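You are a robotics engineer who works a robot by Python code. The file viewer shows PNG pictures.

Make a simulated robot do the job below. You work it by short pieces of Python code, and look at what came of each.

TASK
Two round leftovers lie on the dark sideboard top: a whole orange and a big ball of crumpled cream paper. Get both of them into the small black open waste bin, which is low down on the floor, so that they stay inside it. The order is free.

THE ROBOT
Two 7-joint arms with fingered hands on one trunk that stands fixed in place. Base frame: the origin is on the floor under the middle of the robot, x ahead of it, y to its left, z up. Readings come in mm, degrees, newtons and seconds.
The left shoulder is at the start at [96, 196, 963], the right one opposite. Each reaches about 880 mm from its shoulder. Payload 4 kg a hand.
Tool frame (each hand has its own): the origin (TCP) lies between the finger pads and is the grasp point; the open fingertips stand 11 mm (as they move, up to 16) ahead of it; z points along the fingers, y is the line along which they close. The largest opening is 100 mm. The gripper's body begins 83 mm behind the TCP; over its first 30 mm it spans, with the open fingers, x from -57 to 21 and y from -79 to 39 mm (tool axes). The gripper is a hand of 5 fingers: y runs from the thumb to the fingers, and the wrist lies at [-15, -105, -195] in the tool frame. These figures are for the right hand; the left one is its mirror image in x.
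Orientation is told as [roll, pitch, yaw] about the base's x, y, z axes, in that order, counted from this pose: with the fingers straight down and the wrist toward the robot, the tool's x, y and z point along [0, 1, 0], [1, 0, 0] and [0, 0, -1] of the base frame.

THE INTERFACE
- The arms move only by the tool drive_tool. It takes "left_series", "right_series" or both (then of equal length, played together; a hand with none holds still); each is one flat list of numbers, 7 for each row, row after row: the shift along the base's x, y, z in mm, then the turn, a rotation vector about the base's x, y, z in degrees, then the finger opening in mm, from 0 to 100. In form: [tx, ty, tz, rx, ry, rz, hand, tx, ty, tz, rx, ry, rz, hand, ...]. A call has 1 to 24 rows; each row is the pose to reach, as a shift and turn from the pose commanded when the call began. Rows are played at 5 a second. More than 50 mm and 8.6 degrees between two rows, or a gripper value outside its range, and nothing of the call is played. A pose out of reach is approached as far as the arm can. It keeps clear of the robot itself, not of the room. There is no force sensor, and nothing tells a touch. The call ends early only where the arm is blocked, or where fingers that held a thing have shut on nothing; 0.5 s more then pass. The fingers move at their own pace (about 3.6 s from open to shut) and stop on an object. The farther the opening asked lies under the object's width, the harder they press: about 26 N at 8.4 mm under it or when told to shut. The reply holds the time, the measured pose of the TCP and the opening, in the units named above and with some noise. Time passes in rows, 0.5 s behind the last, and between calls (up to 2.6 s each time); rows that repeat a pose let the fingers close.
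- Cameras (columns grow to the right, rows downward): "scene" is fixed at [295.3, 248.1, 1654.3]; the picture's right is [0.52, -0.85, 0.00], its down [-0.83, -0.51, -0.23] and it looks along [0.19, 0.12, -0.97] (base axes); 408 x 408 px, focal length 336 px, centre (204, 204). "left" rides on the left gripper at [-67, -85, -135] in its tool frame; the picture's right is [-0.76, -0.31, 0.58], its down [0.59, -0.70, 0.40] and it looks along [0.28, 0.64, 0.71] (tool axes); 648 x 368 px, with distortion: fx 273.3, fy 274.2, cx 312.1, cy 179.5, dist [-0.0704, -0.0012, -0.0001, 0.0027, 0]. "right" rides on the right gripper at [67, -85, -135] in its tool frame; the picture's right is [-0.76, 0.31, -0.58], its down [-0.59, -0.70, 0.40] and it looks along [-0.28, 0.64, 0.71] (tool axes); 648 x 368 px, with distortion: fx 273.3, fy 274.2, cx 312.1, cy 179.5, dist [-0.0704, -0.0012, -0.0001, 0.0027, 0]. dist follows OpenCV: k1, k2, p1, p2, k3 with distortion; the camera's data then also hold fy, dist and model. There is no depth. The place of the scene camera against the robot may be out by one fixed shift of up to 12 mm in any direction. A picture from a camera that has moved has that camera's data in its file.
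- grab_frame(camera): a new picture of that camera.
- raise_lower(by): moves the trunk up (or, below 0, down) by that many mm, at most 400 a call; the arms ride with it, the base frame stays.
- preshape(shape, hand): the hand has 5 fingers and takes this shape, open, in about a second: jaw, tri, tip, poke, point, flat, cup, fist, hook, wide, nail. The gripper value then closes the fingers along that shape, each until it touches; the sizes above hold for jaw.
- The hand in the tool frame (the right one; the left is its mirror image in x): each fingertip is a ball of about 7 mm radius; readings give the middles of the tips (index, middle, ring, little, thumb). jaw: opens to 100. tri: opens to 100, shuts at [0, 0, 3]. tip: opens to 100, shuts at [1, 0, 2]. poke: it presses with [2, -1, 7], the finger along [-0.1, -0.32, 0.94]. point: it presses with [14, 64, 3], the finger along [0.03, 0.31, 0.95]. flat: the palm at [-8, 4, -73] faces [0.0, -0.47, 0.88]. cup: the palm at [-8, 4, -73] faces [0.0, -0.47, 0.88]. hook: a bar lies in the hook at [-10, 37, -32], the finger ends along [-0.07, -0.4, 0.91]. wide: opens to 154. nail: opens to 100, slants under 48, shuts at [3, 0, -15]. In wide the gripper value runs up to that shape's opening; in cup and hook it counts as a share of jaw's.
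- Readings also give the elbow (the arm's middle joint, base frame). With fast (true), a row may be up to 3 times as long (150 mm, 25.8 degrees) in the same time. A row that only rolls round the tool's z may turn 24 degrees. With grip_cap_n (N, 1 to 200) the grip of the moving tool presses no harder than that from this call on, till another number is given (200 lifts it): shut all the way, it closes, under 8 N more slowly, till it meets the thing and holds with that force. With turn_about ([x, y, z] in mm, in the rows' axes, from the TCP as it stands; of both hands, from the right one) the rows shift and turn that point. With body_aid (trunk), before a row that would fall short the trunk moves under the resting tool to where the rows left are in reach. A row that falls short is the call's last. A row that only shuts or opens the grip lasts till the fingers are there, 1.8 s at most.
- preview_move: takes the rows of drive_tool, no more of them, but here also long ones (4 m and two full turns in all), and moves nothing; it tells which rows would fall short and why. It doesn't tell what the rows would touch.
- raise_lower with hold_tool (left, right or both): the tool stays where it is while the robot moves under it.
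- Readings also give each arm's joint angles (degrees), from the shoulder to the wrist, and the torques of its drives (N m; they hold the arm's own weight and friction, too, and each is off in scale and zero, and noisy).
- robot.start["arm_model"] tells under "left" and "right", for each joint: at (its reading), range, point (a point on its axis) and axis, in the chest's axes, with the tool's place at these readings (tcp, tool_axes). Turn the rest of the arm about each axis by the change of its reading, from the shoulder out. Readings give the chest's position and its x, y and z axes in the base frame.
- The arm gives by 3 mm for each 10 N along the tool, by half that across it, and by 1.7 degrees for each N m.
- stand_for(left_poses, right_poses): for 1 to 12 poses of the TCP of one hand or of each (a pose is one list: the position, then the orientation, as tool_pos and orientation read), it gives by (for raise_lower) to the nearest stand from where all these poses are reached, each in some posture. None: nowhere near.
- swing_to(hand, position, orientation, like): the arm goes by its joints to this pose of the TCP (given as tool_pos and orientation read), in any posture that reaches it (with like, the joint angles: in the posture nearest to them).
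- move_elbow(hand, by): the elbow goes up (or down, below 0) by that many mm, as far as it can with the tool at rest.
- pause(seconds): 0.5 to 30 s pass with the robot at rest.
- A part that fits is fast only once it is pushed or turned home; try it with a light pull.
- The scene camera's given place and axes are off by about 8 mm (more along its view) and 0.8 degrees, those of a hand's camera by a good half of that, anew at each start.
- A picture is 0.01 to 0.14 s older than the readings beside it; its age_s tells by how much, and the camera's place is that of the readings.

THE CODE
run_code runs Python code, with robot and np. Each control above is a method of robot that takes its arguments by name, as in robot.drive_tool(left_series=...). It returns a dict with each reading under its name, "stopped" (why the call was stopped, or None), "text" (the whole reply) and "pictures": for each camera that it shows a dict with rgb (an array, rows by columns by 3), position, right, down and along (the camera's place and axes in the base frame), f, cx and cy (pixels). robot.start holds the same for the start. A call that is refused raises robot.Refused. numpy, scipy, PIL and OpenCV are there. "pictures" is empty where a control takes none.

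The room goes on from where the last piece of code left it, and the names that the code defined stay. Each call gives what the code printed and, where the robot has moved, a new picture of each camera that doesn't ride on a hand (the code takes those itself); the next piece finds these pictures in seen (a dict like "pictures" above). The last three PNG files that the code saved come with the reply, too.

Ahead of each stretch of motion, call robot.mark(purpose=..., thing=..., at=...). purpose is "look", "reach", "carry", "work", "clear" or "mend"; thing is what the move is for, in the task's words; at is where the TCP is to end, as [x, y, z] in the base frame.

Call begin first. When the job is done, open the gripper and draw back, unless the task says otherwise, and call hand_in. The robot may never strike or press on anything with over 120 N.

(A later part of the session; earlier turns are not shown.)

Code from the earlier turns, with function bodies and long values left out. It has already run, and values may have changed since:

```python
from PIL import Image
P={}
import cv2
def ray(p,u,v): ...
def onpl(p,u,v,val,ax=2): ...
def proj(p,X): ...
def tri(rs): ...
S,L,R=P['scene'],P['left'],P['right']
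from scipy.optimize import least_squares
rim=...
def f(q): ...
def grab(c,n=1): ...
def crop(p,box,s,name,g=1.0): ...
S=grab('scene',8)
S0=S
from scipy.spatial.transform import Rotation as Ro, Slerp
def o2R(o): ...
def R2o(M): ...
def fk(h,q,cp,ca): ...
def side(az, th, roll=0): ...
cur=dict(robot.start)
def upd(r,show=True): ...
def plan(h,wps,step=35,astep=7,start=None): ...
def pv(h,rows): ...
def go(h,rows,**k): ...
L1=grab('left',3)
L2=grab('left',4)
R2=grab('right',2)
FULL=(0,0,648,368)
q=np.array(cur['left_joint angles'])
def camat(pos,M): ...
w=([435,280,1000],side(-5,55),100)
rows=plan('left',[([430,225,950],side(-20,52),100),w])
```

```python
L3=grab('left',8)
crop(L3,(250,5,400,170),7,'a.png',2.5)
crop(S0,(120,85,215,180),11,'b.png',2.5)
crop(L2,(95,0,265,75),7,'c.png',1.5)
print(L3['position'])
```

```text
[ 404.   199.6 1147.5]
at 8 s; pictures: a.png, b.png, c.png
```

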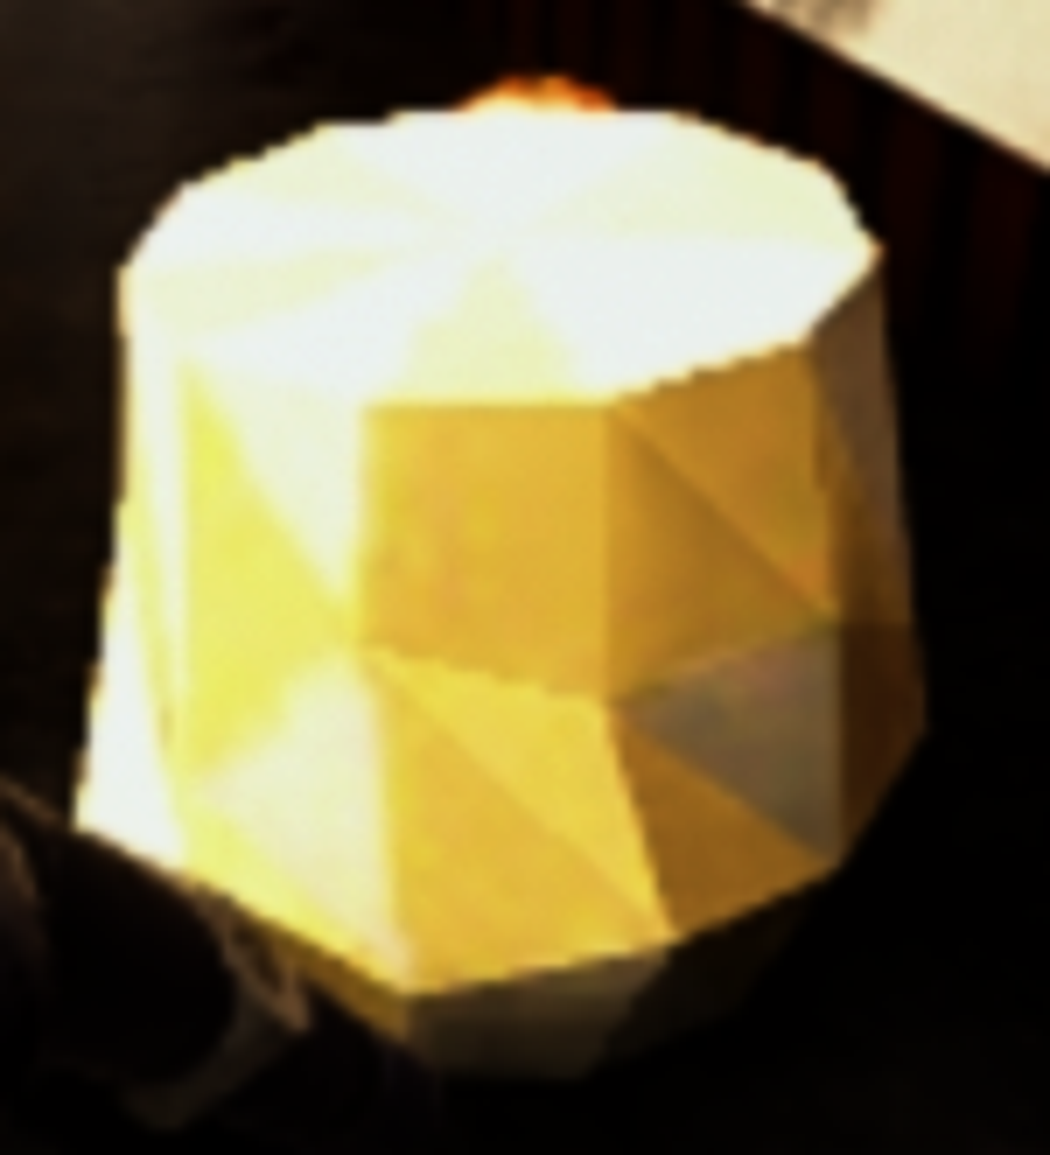

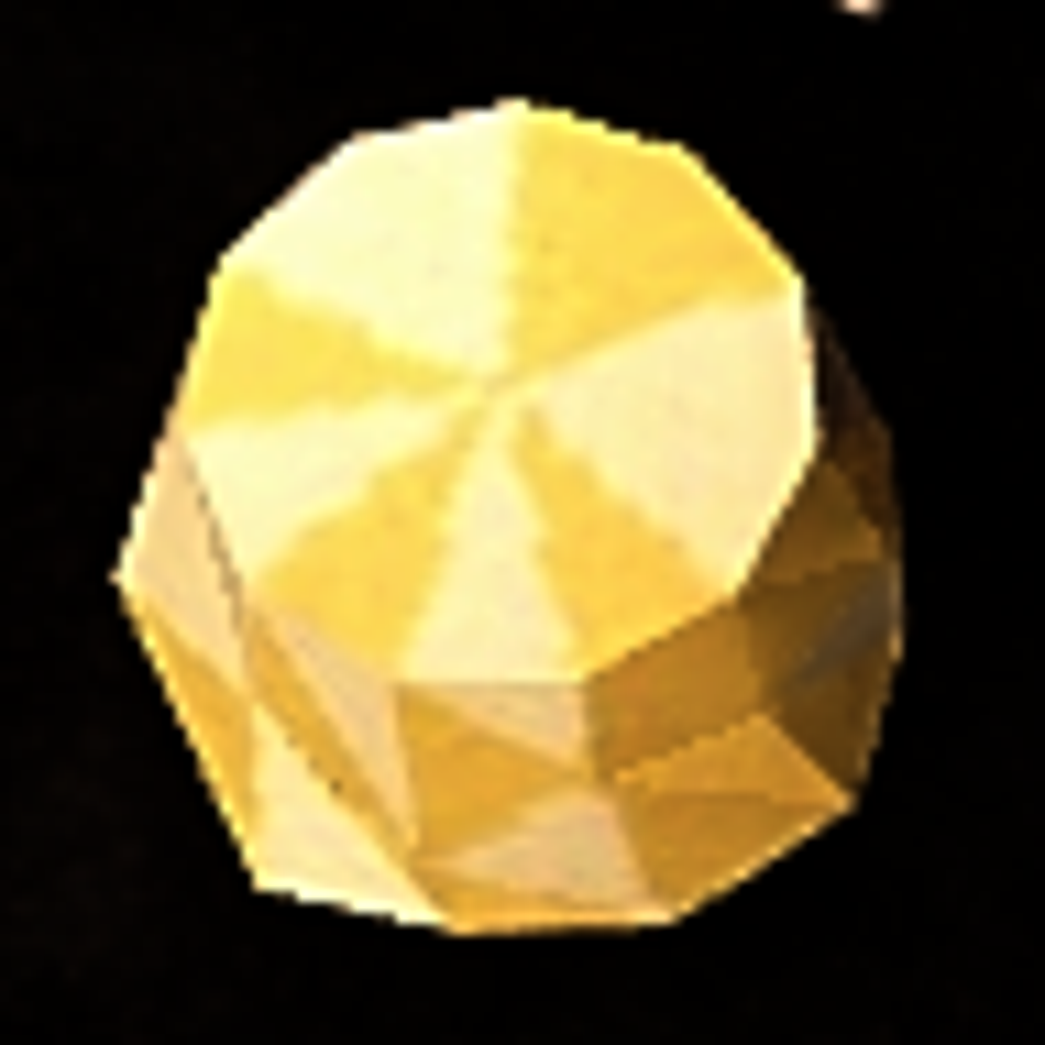

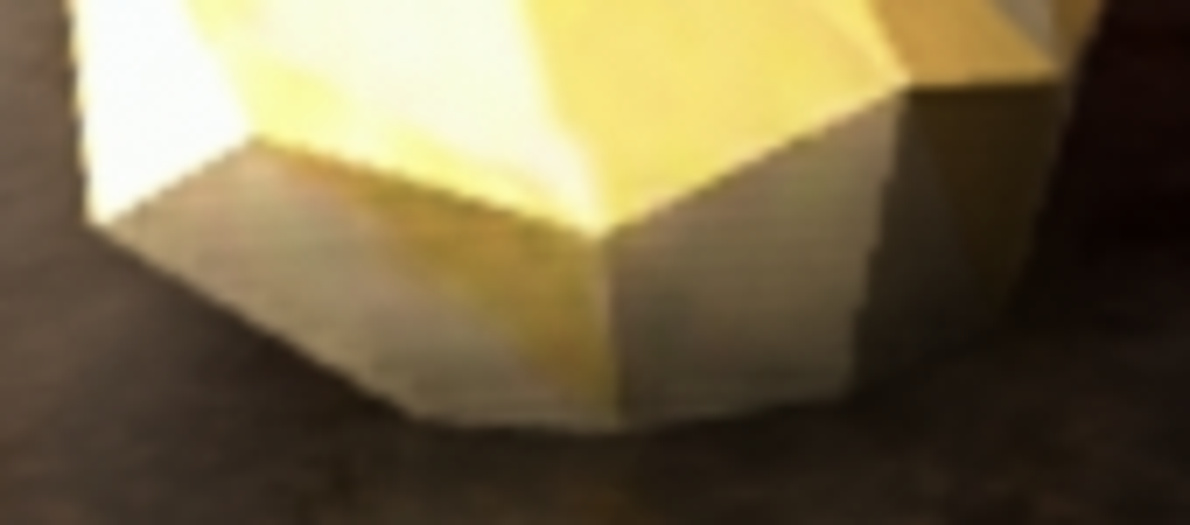

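```python
a=lambda u,v:ray(L3,250+u/7,5+v/7)
b=lambda u,v:ray(S0,120+u/11,85+v/11)
c=lambda u,v:ray(L2,95+u/7,v/7)
M_={'topc':[a(495,235),b(500,390)],'t1':[a(365,405),b(400,682)],'t2':[a(610,403),b(585,682)],'t3':[a(805,340),b(740,592)],'t4':[a(878,248),b(818,440)],'t0':[a(185,355),b(250,595)],'t-1':[a(122,270),b(182,425)],
'm1':[a(360,645),b(600,785)],'m2':[a(608,700),b(762,715)],'m3':[a(838,622),b(890,560)],
'l1':[a(410,993),b(672,922),c(600,238)],'l2':[a(672,940),b(855,803),c(908,85)],'l3':[a(840,868),b(905,640),c(1058,78)],'l-1':[b(257,887),c(95,225)]}
for k,v in M_.items(): X,e=tri(v);print(k,X,np.round(e,1))
print('alt')
M_={'t1':[a(365,405),b(585,682)],'t2':[a(610,403),b(740,592)],'t3':[a(805,340),b(818,440)],'t4':[a(878,248),b(802,280)],'t0':[a(185,355),b(400,682)],'t-1':[a(122,270),b(250,595)],'t-2':[a(185,188),b(182,425)],'t5':[a(825,165),b(688,150)],
'shelf':[ray(L3,810/2,66/2),ray(S0,199.6,87)],'glass':[ray(L3,828/2,513/2),ray(L2,678/2,208/2),ray(S0,747/3,577/3)]}
for k,v in M_.items(): X,e=tri(v);print(k,X,np.round(e,1))
for z in (880,890,900): print(z,onpl(L3,783/2,405/2,z),onpl(L3,612/2,476/2,z),onpl(L3,392/2,563/2,z),onpl(L3,258/2,280/2,z))
```

```text
topc [ 528.5  482.6 1027.8] [0.3 0.3]
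t1 [ 487.8  470.2 1010.8] [12.7 12.7]
t2 [ 505.9  434.1 1022.5] [17.1 17.1]
t3 [ 527.8  415.6 1035.3] [14.1 14.1]
t4 [ 550.1  420.5 1042.5] [6.2 6.2]
t0 [ 479.4  506.9 1008.4] [3.6 3.6]
t-1 [ 488.1  534.6 1015. ] [7.3 7.3]
m1 [483.7 434.8 993.2] [1.3 1.3]
m2 [515.4 418.  984.3] [2.1 2.1]
m3 [551.9 412.4 991.1] [0.8 0.8]
l1 [485.4 427.2 925.2] [4.3 2.3 2.5]
l2 [523.1 405.  940.3] [4.2 2.3 2.4]
l3 [562.1 417.2 932.1] [5.  2.5 3.1]
l-1 [446.4 504.6 920.1] [0. 0.]
alt
t1 [ 488.7  438.1 1027.6] [0.8 0.8]
t2 [ 518.4  423.4 1027.5] [0.9 0.9]
t3 [ 550.8  427.  1028.3] [0.7 0.7]
t4 [ 575.3  446.3 1030. ] [0. 0.]
t0 [ 471.7  467.  1026.7] [1. 1.]
t-1 [ 471.6  499.4 1027.5] [1.2 1.2]
t-2 [ 492.2  529.2 1026.9] [0.3 0.3]
t5 [ 586.3  478.7 1030.1] [0.5 0.5]
shelf [ 630.9  466.  1022.3] [1.3 1.3]
glass [530.  270.  890.1] [6.1 2.8 4.5]
880 [558.3 345.8 880. ] [446.5 343.9 880. ] [324.5 342.9 880. ] [247.6 624.5 880. ]
890 [552.5 340.3 890. ] [444.9 338.5 890. ] [327.4 337.5 890. ] [253.4 608.6 890. ]
900 [546.7 334.9 900. ] [443.3 333.2 900. ] [330.4 332.1 900. ] [259.3 592.7 900. ]
at 8 s; pictures: none, as the robot has not moved
```

```python
S1=grab('scene',6)
from PIL import ImageDraw
def over(p,box,s,name,pts,g=0.7):
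    crop(p,box,s,name,g);im=Image.open(name);d=ImageDraw.Draw(im)
    for u,v in (proj(p,np.array(pts))-box[:2])*s: d.ellipse([u-3,v-3,u+3,v+3],fill='red')
    im.save(name)
cp=L3['position'];T,M,pts=fk('left',cur['left_joint angles'],np.array(cur['chest position']),cur['chest axes'])
circ=lambda c,r,n=24:[np.array(c)+[r*np.cos(t),r*np.sin(t),0] for t in np.linspace(0,2*np.pi,n)]
over(S1,(100,180,320,400),5,'a.png',[cp]+circ(cp,30)+list(pts)+[np.array(cur['left_tool_pos'])+M@np.array(f) for f in cur['left_fingertips']])
rim['r2']=[(12/2,540/2),(165/2,398/2),(306/2,510/2),(140/2,661/2),(50/2,445/2),(270/2,435/2),(255/2,615/2),(50/2,628/2)];P['r2']=R2
def f(q):
    return [np.linalg.norm(onpl(P[k],u,v,q[2])[:2]-q[:2])-q[3] for k in rim for u,v in rim[k]]
s=least_squares(f,[400,50,250,120]);print(s.x,s.fun)
print([onpl(R,u/2,v/2,8) for u,v in [(53,535),(275,520),(175,430),(150,630)]])
```

```text
[412.8  42.3 309.4 121.5] [ 1.6 -6.4 -0.8  6.1 -6.2 -2.7  1.1  3.2  2.  -2.9 -1.4 -3.2 -3.   2.5
  0.4 -0.   2.7 -0.9  1.2  1.3 -0.3  1.2 -1.8  3.5  3.3 -2.5  2.3  2.9
 -1.1 -2.1]
[array([355.7, 113.7,   8. ]), array([468.4, -38.2,   8. ]), array([491.9,  96.4,   8. ]), array([330.6,  -6. ,   8. ])]
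at 8 s; pictures: a.png
```

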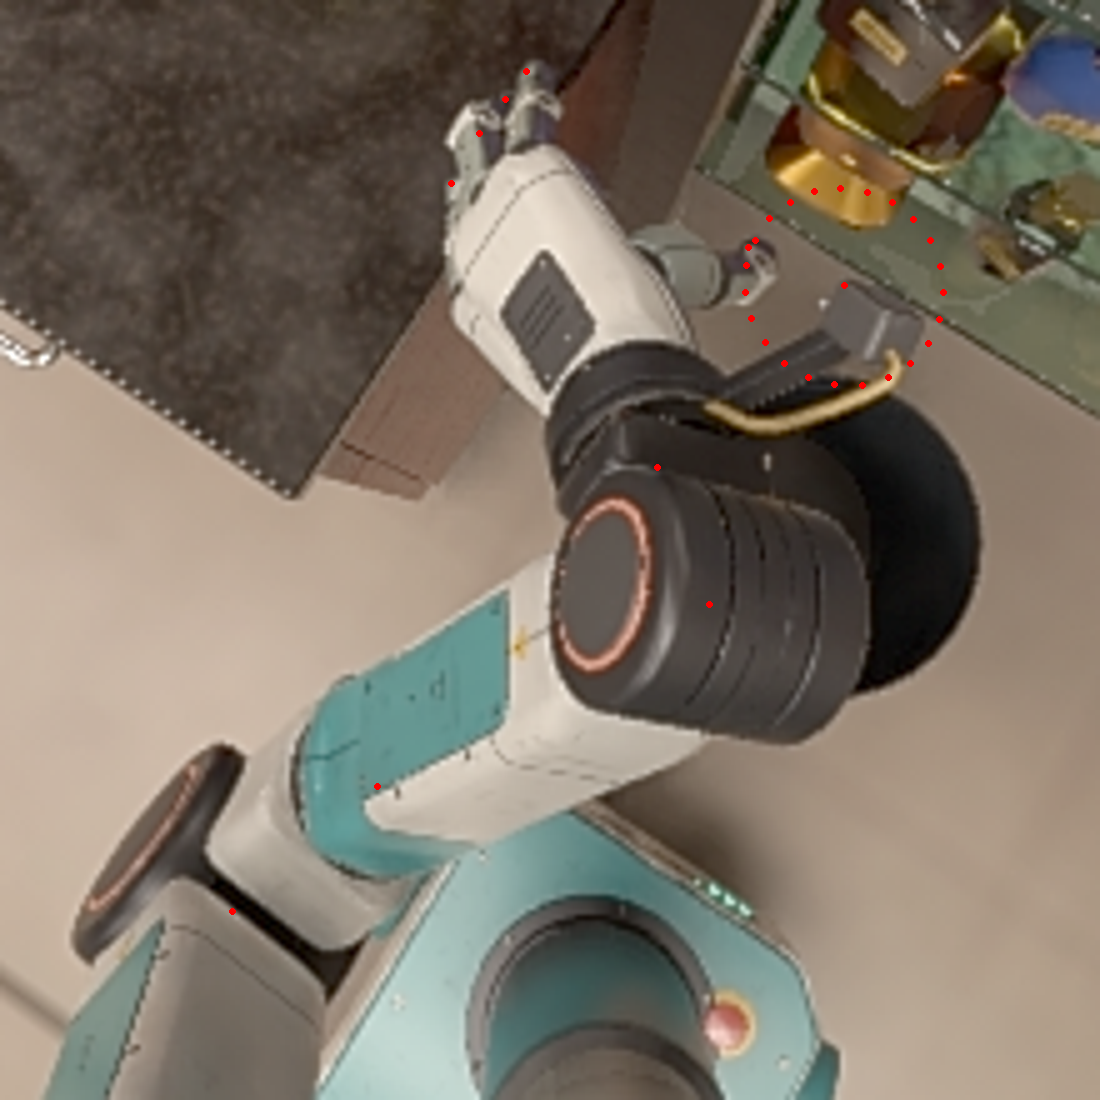

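```python
BOX={'top':([250,331,0],[760,2000,895]),'post':([530,268,0],[572,321,2200]),'glass':([528,-700,620],[780,270,2000]),'shelf':([629,463,1021],[760,2000,1064])}
def dbox(X,b):
    lo,hi=np.array(b[0]),np.array(b[1]);d=np.maximum(lo-X,X-hi);return np.linalg.norm(np.maximum(d,0))+min(d.max(),0)
def handpts(g):
    y=g/2+7;z=0 if g<=100 else -(g-100)/54*13
    return [('idx',[-6,y,z],8),('mid',[11,y,z+4],8),('ring',[28,y,z],8),('lit',[43,y-3,z-(21 if g>80 else 14)],8),('th',[0,-y,z+3],9),('pip1',[-12,y,-30],11),('pip4',[46,y-5,-45],11),('mcp1',[-10,38,-62],15),('mcp4',[44,30,-68],15),('thip',[0,-y+2,-30],12),('palm',[15,-30,-105],42),('cam',[-70,-92,-143],24),('flange',[15,-72,-151],42),('wrist',[15,-105,-195],58)]
def clear(rows,extra=[],ball=None):
    p0=np.array(cur['left_tool_pos']);M0=o2R(cur['left_orientation']);out={}
    for i,r_ in enumerate(rows):
        M=Ro.from_rotvec(r_[3:6],degrees=True).as_matrix()@M0
        for n,p,rad in handpts(r_[6])+extra:
            X=p0+r_[:3]+M@np.array(p,float)
            ds={k:dbox(X,b_)-rad for k,b_ in BOX.items()}
            rr=np.hypot(X[0]-412.5,X[1]-42.3);ds['bin']=np.hypot(rr-(95+25*min(X[2],310)/310),max(0,X[2]-310))-rad
            if ball is not None:
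                dr=np.linalg.norm(X[:2]-ball)-60-max(0,1028-X[2])*.25;dz=X[2]-1029
                ds['ball']=np.hypot(max(dr,0),max(dz,0))+min(max(dr,dz),0)-rad
            for k,d in ds.items():
                if k not in out or d<out[k][0]: out[k]=(round(float(d),1),n,i)
    print(out)
Mb=o2R([0,0,36]);Gb=np.array([528.5,482.6,1000])-7*Mb[:,0]
wps=[([436,320,1040],o2R([-22,0,66]),150),([475,410,1060],o2R([-4,0,42]),150),(Gb+[0,0,48],Mb,150)]
rows=plan('left',wps)
clear(rows,ball=[528.5,482.6])
r2=rows.copy();r2[:,6]=100;pv('left',r2)
```

```text
{'top': (94.8, 'ring', 0), 'post': (29.4, 'cam', 10), 'glass': (63.1, 'cam', 8), 'shelf': (15.9, 'pip1', 11), 'bin': (693.9, 'th', 0), 'ball': (22.7, 'mid', 10)}
12 every row is in reach
left fingertips at the last pose, as now bent (base frame): [[581.0, 503.0, 1051.0], [573.0, 517.0, 1047.0], [563.0, 532.0, 1051.0], [550.0, 541.0, 1072.0], [486.0, 441.0, 1048.0]]
at 8 s; pictures: scene
```

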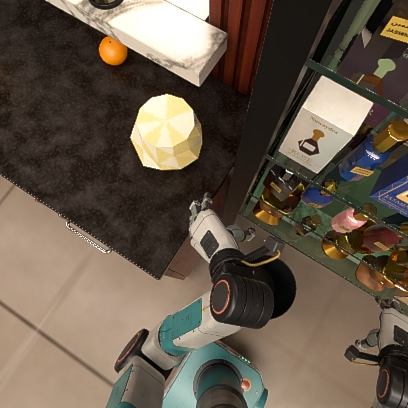

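```python
robot.mark(purpose='reach',thing='ball of crumpled cream paper',at=Gb.tolist())
r=upd(robot.preshape(shape='wide',hand='left'),False);print(r['left_finger_gap'],r['left_fingertips'],r['left_tool_pos'])
wps=[(w[0],w[1],154) for w in wps]
rows=plan('left',wps);clear(rows,ball=[528.5,482.6])
if pv('left',rows):
    r=go('left',rows);print(r['left_fingertips'])
    L4=grab('left',4);crop(L4,FULL,2,'a.png',1)
    S2=grab('scene',4);crop(S2,(80,20,280,240),5,'b.png',0.8)
```

```text
151.5 [[-6.5, 82.1, -19.4], [11.0, 82.1, -13.9], [28.2, 83.7, -19.5], [46.5, 74.1, -39.4], [1.3, -85.4, -12.1]] [434.4, 282.0, 997.1]
{'top': (95.5, 'ring', 0), 'post': (29.4, 'cam', 10), 'glass': (63.1, 'cam', 8), 'shelf': (14.6, 'pip1', 11), 'bin': (694.5, 'th', 0), 'ball': (23.0, 'mid', 5)}
12 every row is in reach
left fingertips at the last pose, as now bent (base frame): [[603.0, 519.0, 1071.0], [593.0, 532.0, 1066.0], [584.0, 547.0, 1071.0], [565.0, 557.0, 1091.0], [463.0, 426.0, 1064.0]]
stopped None
t 11.9
left_tool_pos [532.9, 475.3, 1049.4]
left_orientation [0.0, -0.2, 35.9]
left_finger_gap 153.9
left_joint angles [44.8, 9.5, 31.3, 101.3, -15.7, -103.7, -7.6]
left_joint torques [16.14, 4.53, -2.1, 5.29, 0.03, 0.89, 0.0]
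left_elbow [277.3, 268.3, 1017.7]
right_tool_pos [433.2, -126.8, 821.8]
right_elbow [40.0, -230.7, 904.3]
chest position [11.6, 1.0, 1247.7]
chest axes [[0.9993, 0.0, -0.0384], [0.0, 1.0, 0.0], [0.0384, 0.0, 0.9993]]
trunk travel left (down, up) [-445.0, 302.0]
[[-5.5, 82.3, -19.4], [11.3, 84.2, -15.8], [27.7, 85.3, -20.2], [46.4, 76.0, -42.4], [-0.5, -85.1, -13.8]]
at 12 s; pictures: scene, a.png, b.png
```

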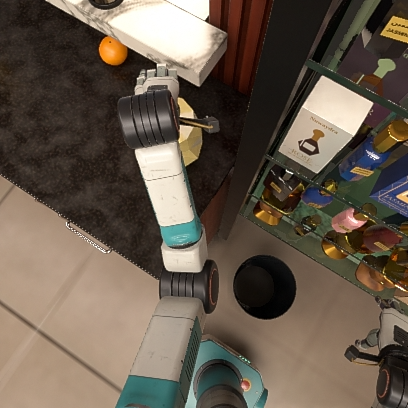

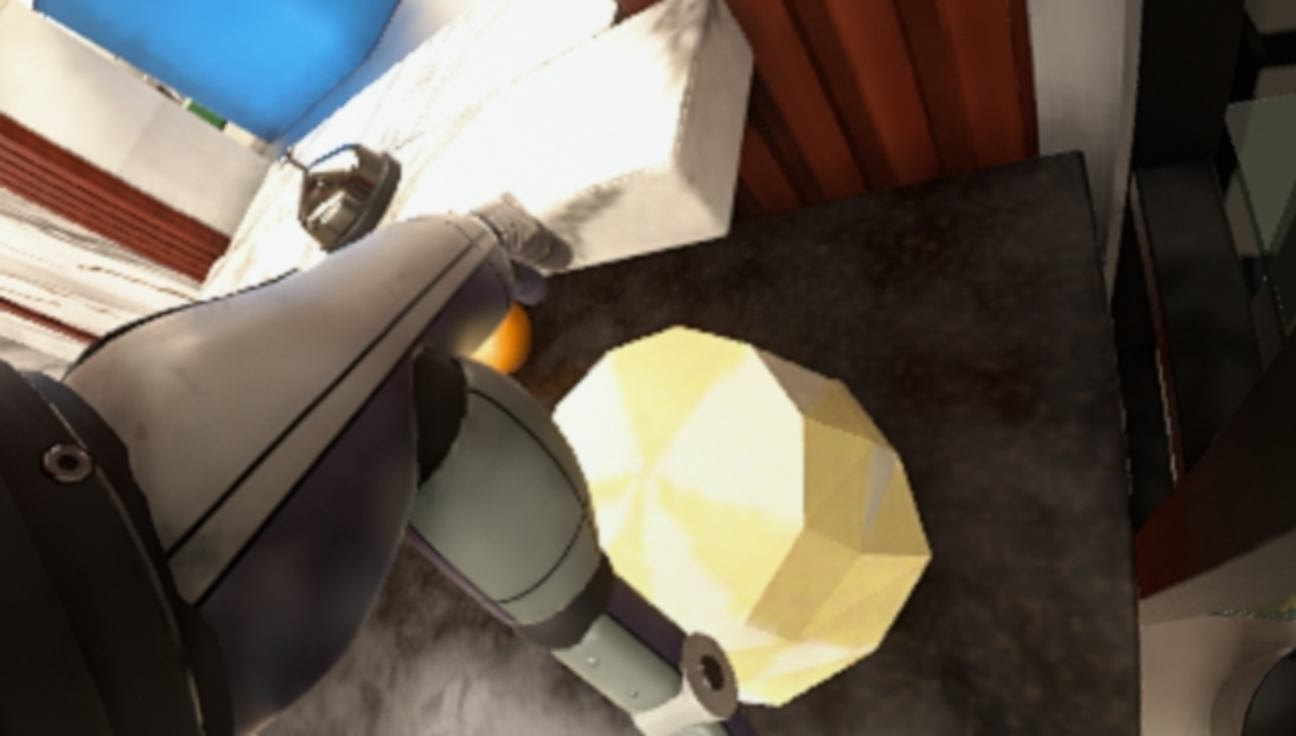

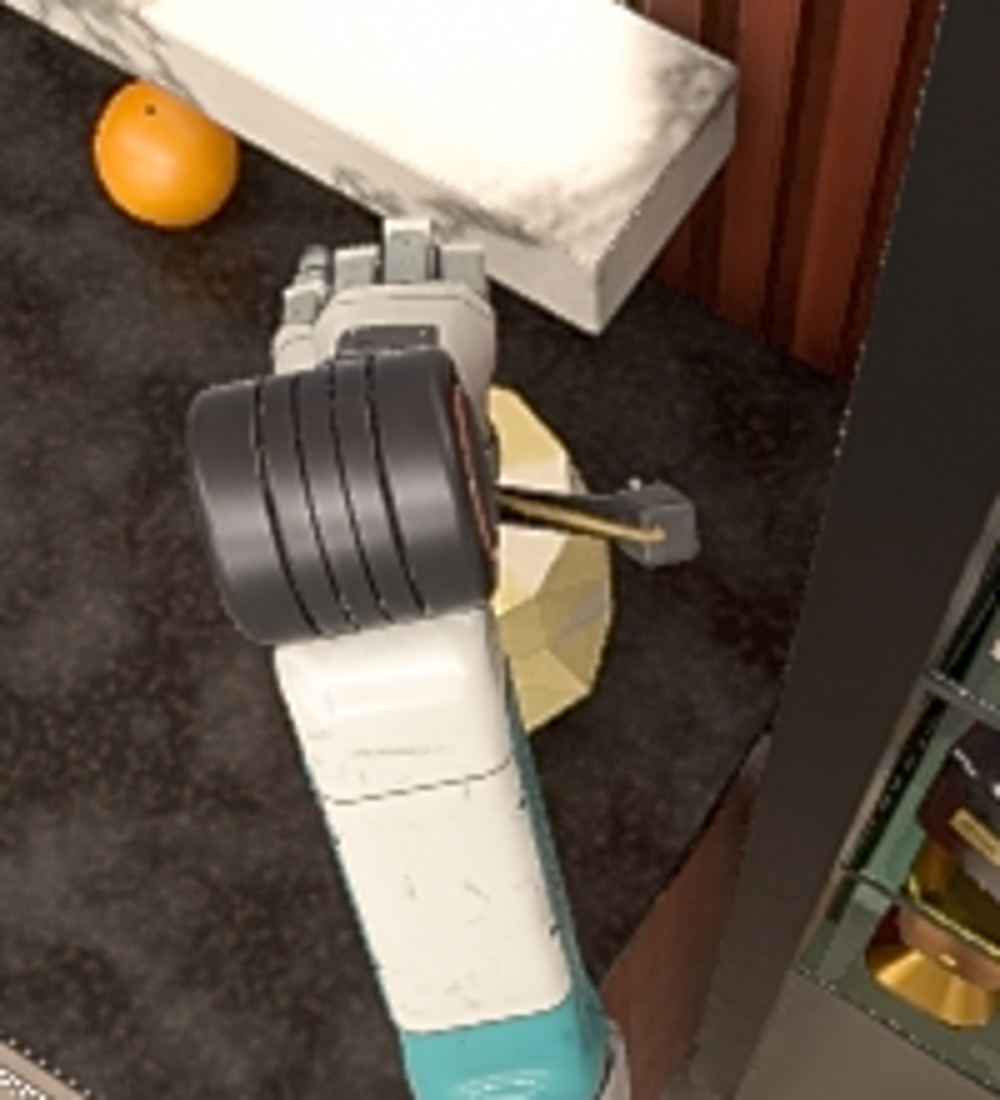

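```python
d=lambda u,v:ray(L4,u/2,v/2)
print(tri([d(642,483),a(495,235),b(500,390)]),onpl(L4,321,241.5,1028))
print([onpl(L4,u/2,v/2,1028) for u,v in [(607,351),(680,326),(750,346),(803,412),(804,525),(748,622)]])
print('shelf lo',tri([d(728,236),ray(L3,810/2,66/2),ray(S0,199.6,87)]))
print('shelf hi',tri([d(678,160),ray(S0,199.6,73)]))
for z in (885,895,905):print(z,onpl(L4,1082/2,152/2,z),onpl(L4,1138/2,700/2,z),onpl(L4,745/2,217/2,z))
crop(L4,(220,135,290,200),12,'a.png',1);crop(S2,(90,30,140,85),16,'b.png',1)
```

```text
(array([ 529.2,  483.5, 1027.5]), [np.float64(1.055821261616191), np.float64(0.05014558947059956), np.float64(1.0213992392894118)]) [ 530.  484. 1028.]
[array([ 582.9,  514.2, 1028. ]), array([ 590.7,  480.2, 1028. ]), array([ 579.7,  450. , 1028. ]), array([ 555.8,  429.5, 1028. ]), array([ 522.2,  426.1, 1028. ]), array([ 493.9,  439.2, 1028. ])]
shelf lo (array([ 631.6,  467. , 1022.5]), [np.float64(1.6349895021272278), np.float64(1.4700238765559774), np.float64(1.662411909669941)])
shelf hi (array([ 634.6,  466.4, 1066.8]), [np.float64(0.05898575995968556), np.float64(0.05898575995955501)])
885 [754.1 336.2 885. ] [487.1 337.1 885. ] [760.2 540.  885. ]
895 [745.6 337.3 895. ] [487.6 338.2 895. ] [751.5 534.3 895. ]
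905 [737.1 338.5 905. ] [488.  339.3 905. ] [742.8 528.7 905. ]
at 12 s; pictures: a.png, b.png
```

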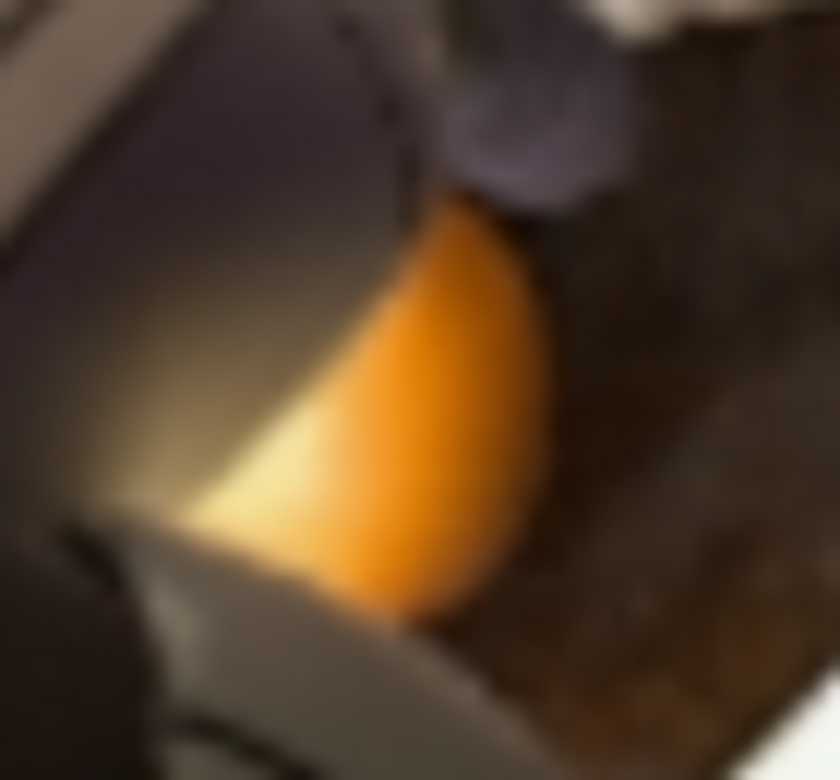

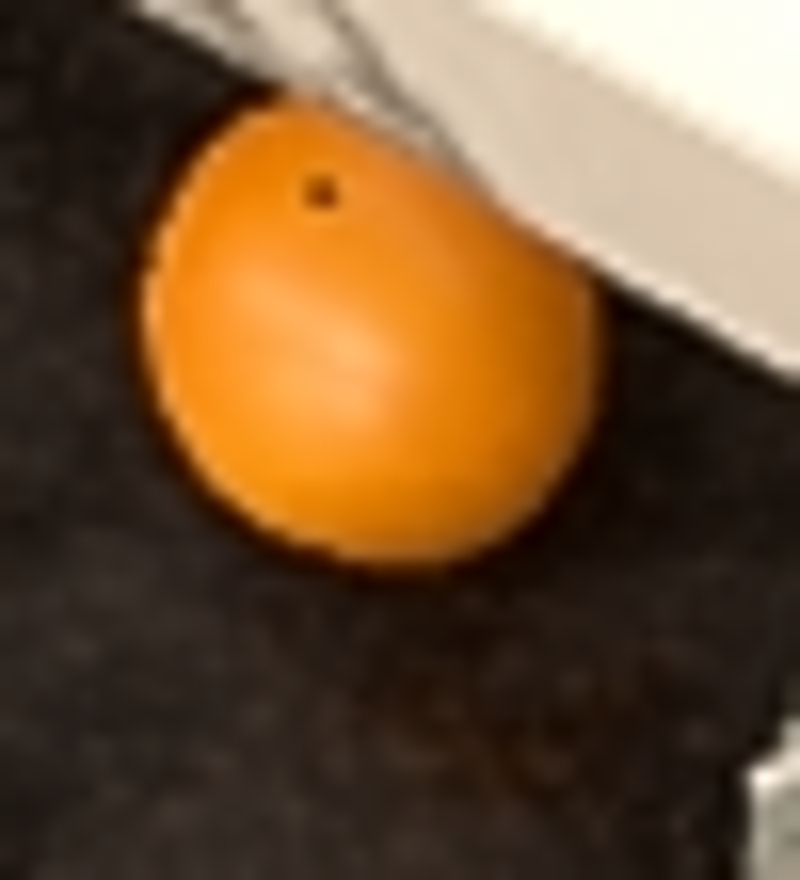

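```python
Gb=np.array([529.7,483.7,999])-7*Mb[:,0]
rows=plan('left',[(Gb,Mb,150)],step=18,start=154)
cl=rows[-1].copy();cl[6]=100
rows=np.vstack([rows,cl,cl]);print(rows)
r=go('left',rows,grip_cap_n=15);print(r['left_fingertips'],r['text'][:300])
L5=grab('left',3);crop(L5,FULL,2,'a.png',1)
```

```text
[[  0.1   0.5  -8.4  -0.    0.    0.  153.3]
 [  0.5   1.4 -25.2  -0.1   0.1   0.1 152. ]
 [  0.8   2.3 -42.   -0.1   0.1   0.1 150.7]
 [  0.9   2.7 -50.4  -0.1   0.2   0.1 150. ]
 [  0.9   2.7 -50.4  -0.1   0.2   0.1 100. ]
 [  0.9   2.7 -50.4  -0.1   0.2   0.1 100. ]]
stopped None
t 14.5
left_tool_pos [534.3, 476.5, 1001.2]
left_orientation [0.1, -0.2, 36.1]
left_finger_gap 123.1
left_joint angles [37.6, 11.4, 29.5, 100.1, -10.3, -98.4, -2.2]
left_joint torques [14.56, 5.01, -1.06, 4.78, -0.05, 0.36, -0.04]
left_elbow [246.0, 275.6, 989.1]
right_tool_pos [433.2, -126.8, 821.9]
right_elbow [40.0, -230.7, 904.3]
chest position [11.5, 1.0, 1247.4]
chest axes [[0.9993, 0.0, -0.0384], [0.0, 1.0, 0.0], [0.0384, 0.0, 0.9993]]
trunk travel left (down, up) [-445.0, 302.0]
[[-6.5, 63.5, -5.8], [10.7, 68.5, -4.0], [26.9, 68.4, -7.4], [44.6, 58.7, -23.9], [0.7, -69.2, -2.4]] t: 14.5
left_tool_pos: [534.3, 476.5, 1001.2]
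left_orientation: [0.1, -0.2, 36.1]
left_finger_gap: 123.1
left_shape: wide
left_fingertips: [[-6.5, 63.5, -5.8], [10.7, 68.5, -4.0], [26.9, 68.4, -7.4], [44.6, 58.7, -23.9], [0.7, -69.2, -2.4]]
left_joint angles: [37.6, 11.4, 29.5, 100.1, -10.3, -98.4,
at 14 s; pictures: scene, a.png
```

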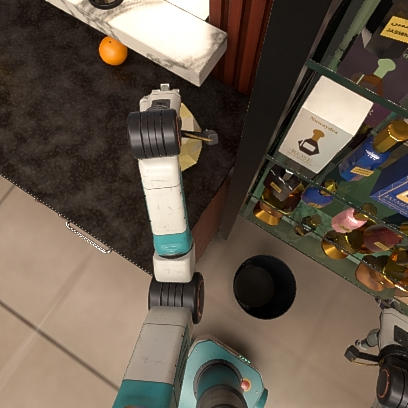

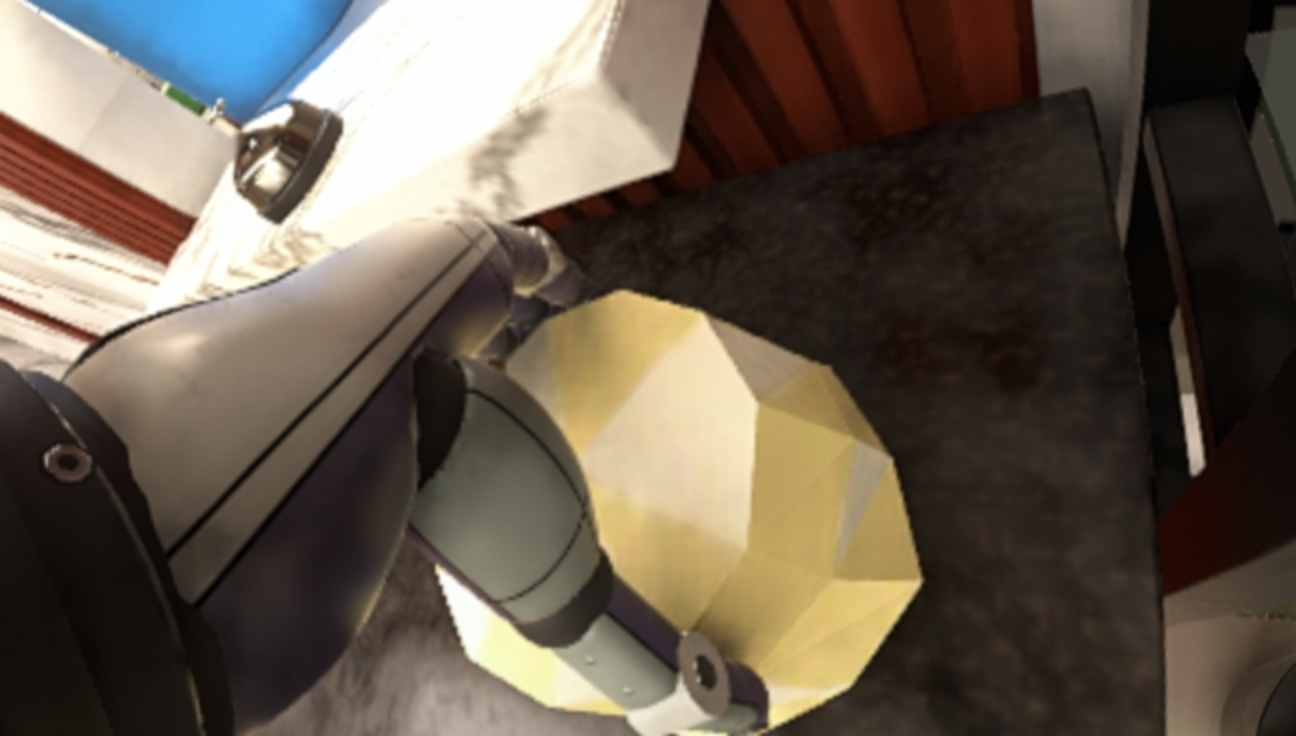

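```python
BALL=[('b%d'%i,[7+88*np.cos(t),88*np.sin(t),72],0) for i,t in enumerate(np.linspace(0,2*np.pi,16))]+[('bb%d'%i,[7+62*np.cos(t),62*np.sin(t),108],0) for i,t in enumerate(np.linspace(0,2*np.pi,12))]
rows=plan('left',[([532,476,1024],Mb,100),([485,455,1036],Mb,100)],step=18)
clear(rows,BALL)
robot.mark(purpose='carry',thing='ball of crumpled cream paper',at=[412,35,215])
if pv('left',rows):
    r=go('left',rows);print(r['left_fingertips'])
    L6=grab('left',3);crop(L6,FULL,2,'a.png',1)
    wps=[([415,385,1036],o2R([0,0,30]),100),([400,270,1032],o2R([0,0,20]),100),([400,170,985],o2R([0,0,10]),100),([402,70,860],o2R([0,0,0]),100),([405,36,730],o2R([0,0,-10]),100)]
    rows=plan('left',wps);clear(rows,BALL);pv('left',rows)
```

```text
{'top': (6.6, 'bb8', 0), 'post': (29.2, 'cam', 0), 'glass': (75.2, 'cam', 0), 'shelf': (30.9, 'pip1', 0), 'bin': (651.7, 'bb7', 0)}
6 every row is in reach
left fingertips at the last pose, as now bent (base frame): [[540.0, 489.0, 1042.0], [534.0, 506.0, 1040.0], [524.0, 519.0, 1043.0], [506.0, 527.0, 1060.0], [428.0, 417.0, 1038.0]]
stopped None
t 16.1
left_tool_pos [484.3, 455.9, 1035.9]
left_orientation [0.1, 0.2, 36.1]
left_finger_gap 112.5
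left_joint angles [35.9, 10.9, 29.8, 112.7, -10.4, -109.6, -4.1]
left_joint torques [15.08, 5.56, -1.47, 4.6, -0.09, 0.73, -0.06]
left_elbow [239.5, 275.0, 981.6]
right_tool_pos [433.3, -126.8, 821.9]
right_elbow [40.0, -230.7, 904.3]
chest position [11.6, 1.0, 1247.4]
chest axes [[0.9993, 0.0, -0.0385], [0.0, 1.0, 0.0], [0.0385, 0.0, 0.9993]]
trunk travel left (down, up) [-445.0, 302.0]
[[-6.3, 58.0, -2.9], [11.7, 62.8, -0.5], [28.7, 70.6, -8.3], [43.7, 53.1, -20.1], [0.3, -62.0, 0.0]]
{'top': (28.4, 'bb1', 6), 'post': (43.0, 'b5', 4), 'glass': (34.6, 'b3', 18), 'shelf': (93.7, 'pip1', 0), 'bin': (316.3, 'bb8', 18)}
19 every row is in reach
left fingertips at the last pose, as now bent (base frame): [[461.0, 21.0, 732.0], [469.0, 37.0, 730.0], [480.0, 52.0, 738.0], [465.0, 71.0, 750.0], [344.0, 48.0, 730.0]]
at 16 s; pictures: scene, a.png
```

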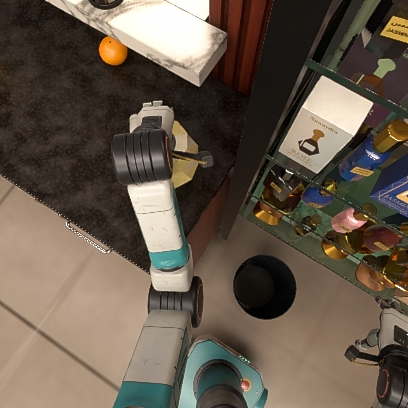

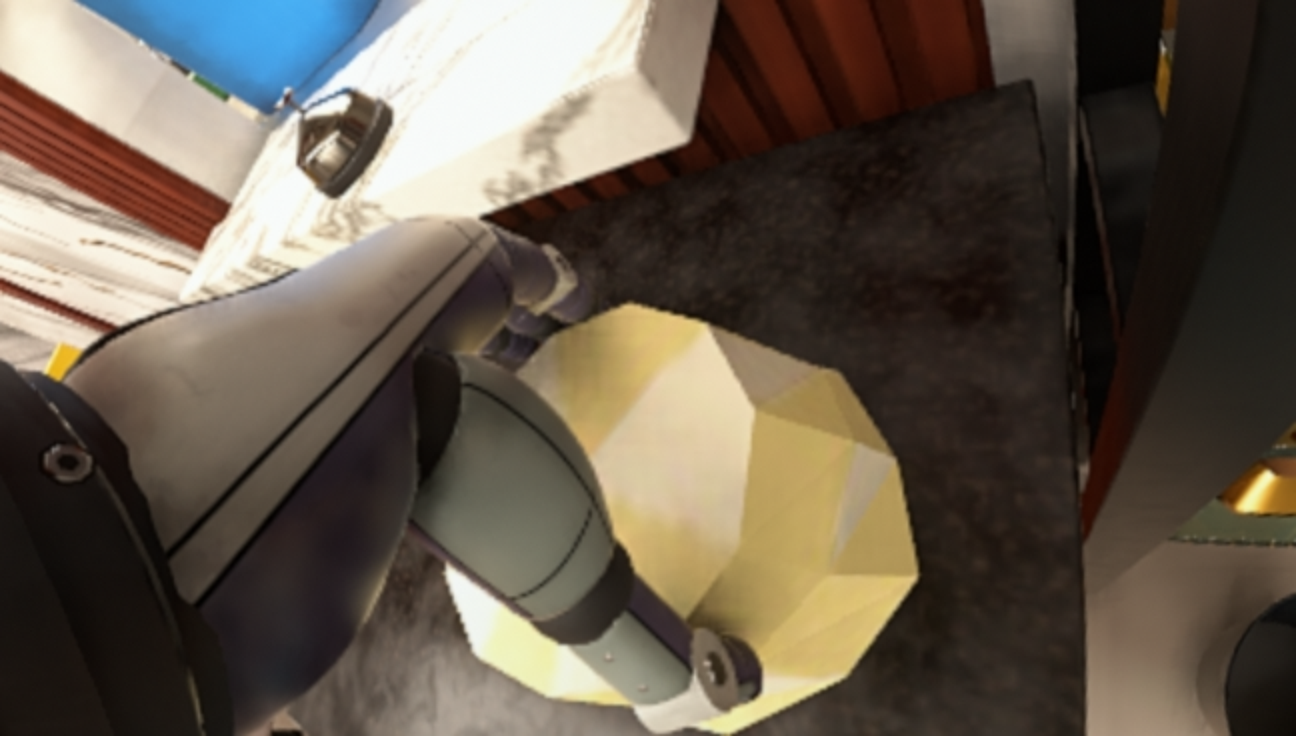

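```python
crop(L5,(210,120,480,368),4,'a.png',1.3);crop(L6,(210,120,480,368),4,'b.png',1.3)
V={'t6':([582.9,514.2,1028],None,None),'t5':([588.5,479.5,1029],(622,289),(633,303)),'t4':([577.5,448,1029],(704,311),(707,322)),'t3':([553,428,1028],(757,403),(755,407)),'t2':([520,424.5,1028],(745,548),(737,549)),'l2':([523.1,405,940.3],(923,579),(918,574)),'l3':([562.1,417.2,932.1],(893,461),(896,459)),'m2':([515.4,418,984.3],(835,579),(830,575)),'m3':([551.9,412.4,991.1],(851,438),(851,441)),'l1':([485.4,427.2,925.2],(850,689),(851,676))}
for nm,p,j in [('L5',L5,1),('L6',L6,2)]:
    X=np.array([v[0] for v in V.values() if v[j]]);U=np.array([v[j] for v in V.values() if v[j]])/2
    c0=np.array([529.5,483.5,1028])
    f=lambda q:(proj(p,Ro.from_rotvec(q[3:],degrees=True).apply(X-c0)+c0+q[:3])-U).ravel()
    s=least_squares(f,np.r_[p['position']-L5['position'],0,0,0]);print(nm,s.x,np.abs(s.fun).max(),'rel cam',Mb.T@(c0+s.x[:3]-p['position'])+[-67,-85,-135])
r=robot.grab_frame(camera='left');print(r['text'][:400])
```

```text
L5 [-3.6  2.2 -9.4 -0.6 -0.9 -2.1] 5.554474254425884 rel cam [ 10.5  -0.7 -18.8]
L6 [-49.9 -15.2  14.7  -3.2  -1.7  -3.7] 5.088986062356895 rel cam [13.2  3.6 -6.4]
taken
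at 16 s; pictures: a.png, b.png
```

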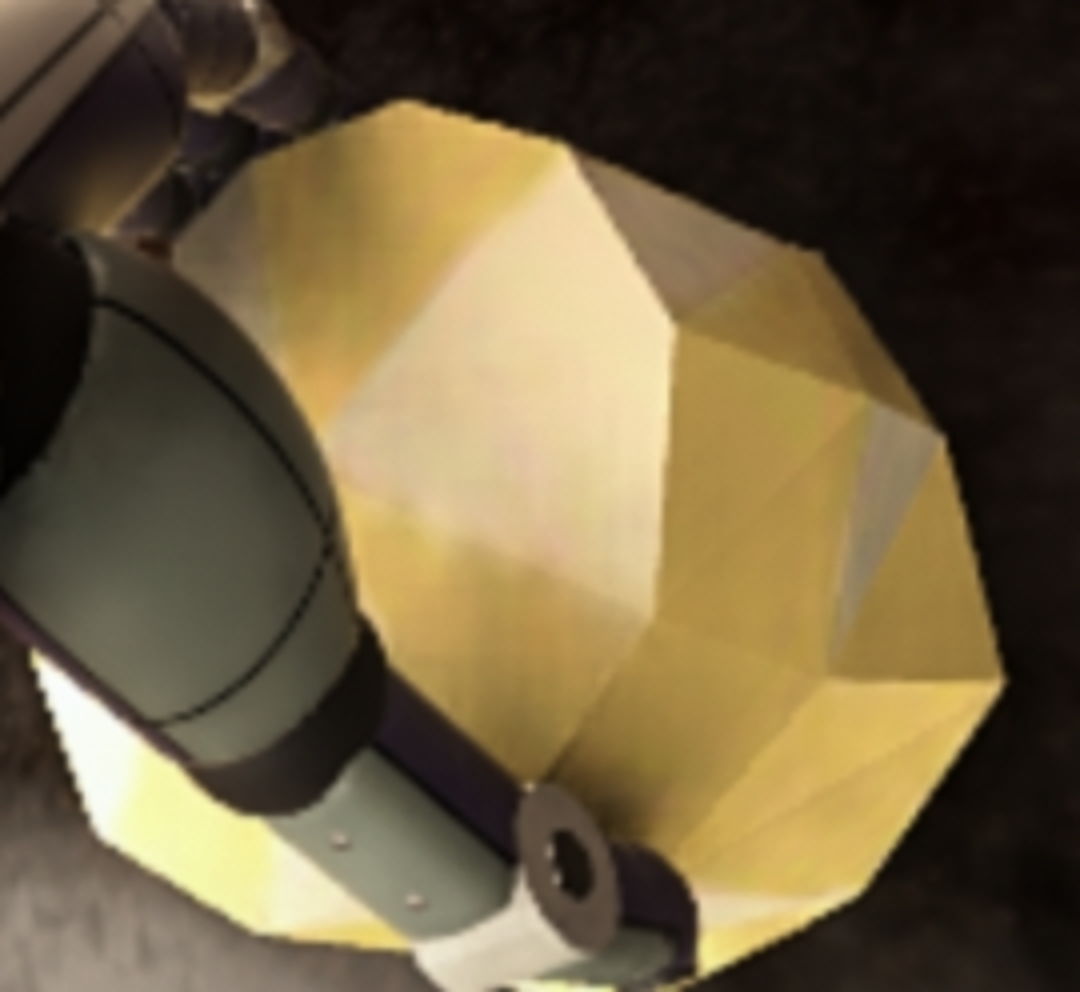

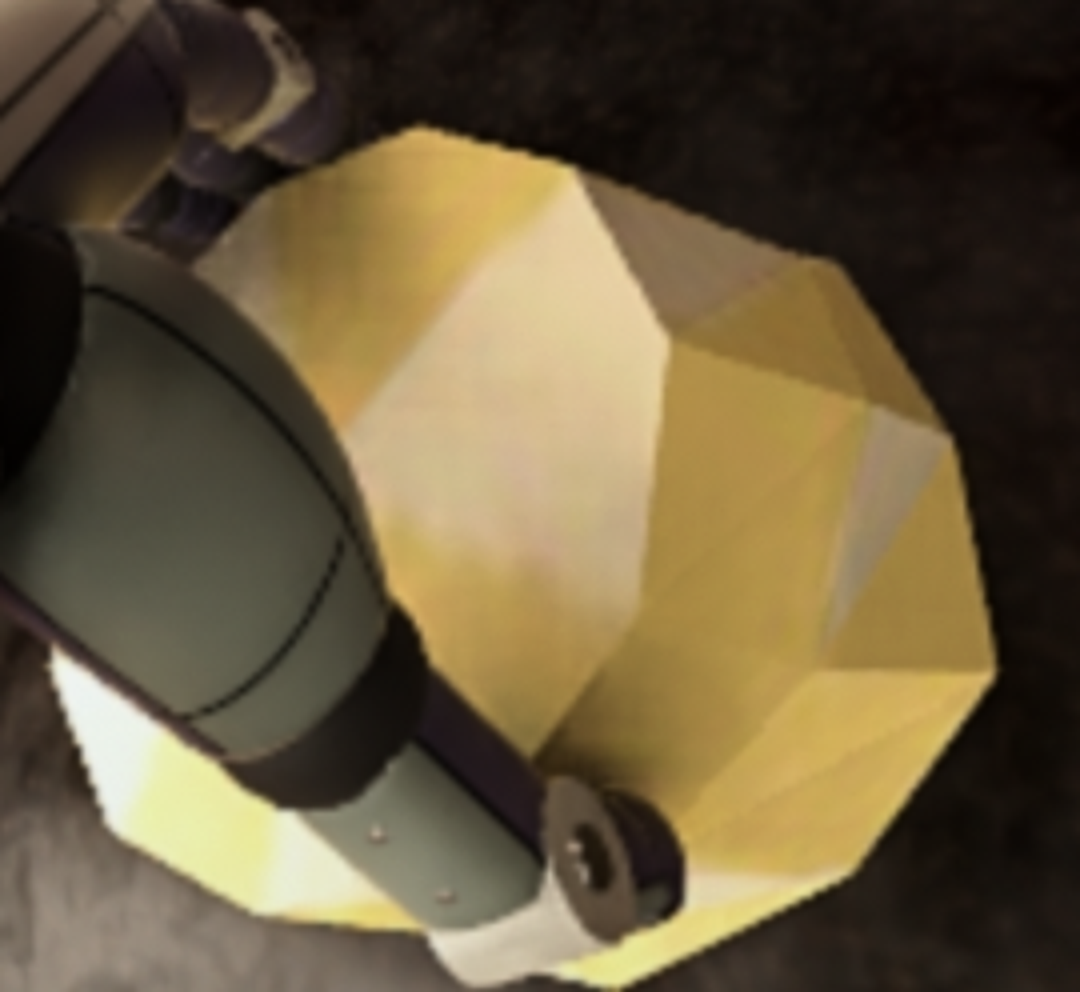

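```python
L6b=grab('left',3)
def flow(p,q):
    g=lambda p:cv2.cvtColor(p['rgb'],cv2.COLOR_RGB2GRAY)
    pts=np.array([(755,407),(737,549),(830,575),(851,441),(707,322),(918,574)],np.float32)/2
    n,_,_=cv2.calcOpticalFlowPyrLK(g(p),g(q),pts,None,winSize=(21,21),maxLevel=1);print('flow',(n-pts).tolist().__repr__()[:0],np.round(n-pts,1).ravel())
flow(L6,L6b)
rows=plan('left',[([425,405,1038],o2R([0,0,32]),100)],step=20)
if pv('left',rows):
    r=go('left',rows);print(r['left_fingertips'])
    L7=grab('left',3);crop(L7,FULL,2,'a.png',1);crop(L7,(210,120,480,368),4,'b.png',1.3);flow(L6,L7)
```

```text
flow  [ 0.1 -0.   0.   0.8  0.2 -0.3  0.1 -0.1  0.  -0.   0.  -0. ]
5 every row is in reach
left fingertips at the last pose, as now bent (base frame): [[477.0, 431.0, 1040.0], [473.0, 448.0, 1038.0], [471.0, 467.0, 1046.0], [447.0, 471.0, 1058.0], [372.0, 373.0, 1038.0]]
stopped None
t 17.5
left_tool_pos [424.9, 404.1, 1038.4]
left_orientation [-0.2, -0.2, 32.1]
left_finger_gap 105.3
left_joint angles [36.1, -3.6, 36.9, 129.4, -20.2, -114.9, -21.3]
left_joint torques [13.38, 3.48, -3.17, 3.59, 0.1, 0.77, -0.02]
left_elbow [244.0, 192.8, 974.2]
right_tool_pos [433.4, -126.9, 822.1]
right_elbow [42.5, -226.7, 905.1]
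chest position [12.5, -0.3, 1246.9]
chest axes [[0.9992, 0.0, -0.0387], [0.0, 1.0, 0.0002], [0.0387, -0.0002, 0.9992]]
trunk travel left (down, up) [-445.0, 302.0]
[[-5.7, 54.1, 0.0], [10.9, 58.3, 2.9], [26.8, 67.4, -7.6], [42.9, 51.4, -20.0], [-0.3, -56.3, 2.1]]
flow  [ 3.2 -3.6  4.9 -9.5 -5.  -7.1 -6.3 -6.   4.5  1.3 -6.8 -7.6]
at 18 s; pictures: scene, a.png, b.png
```

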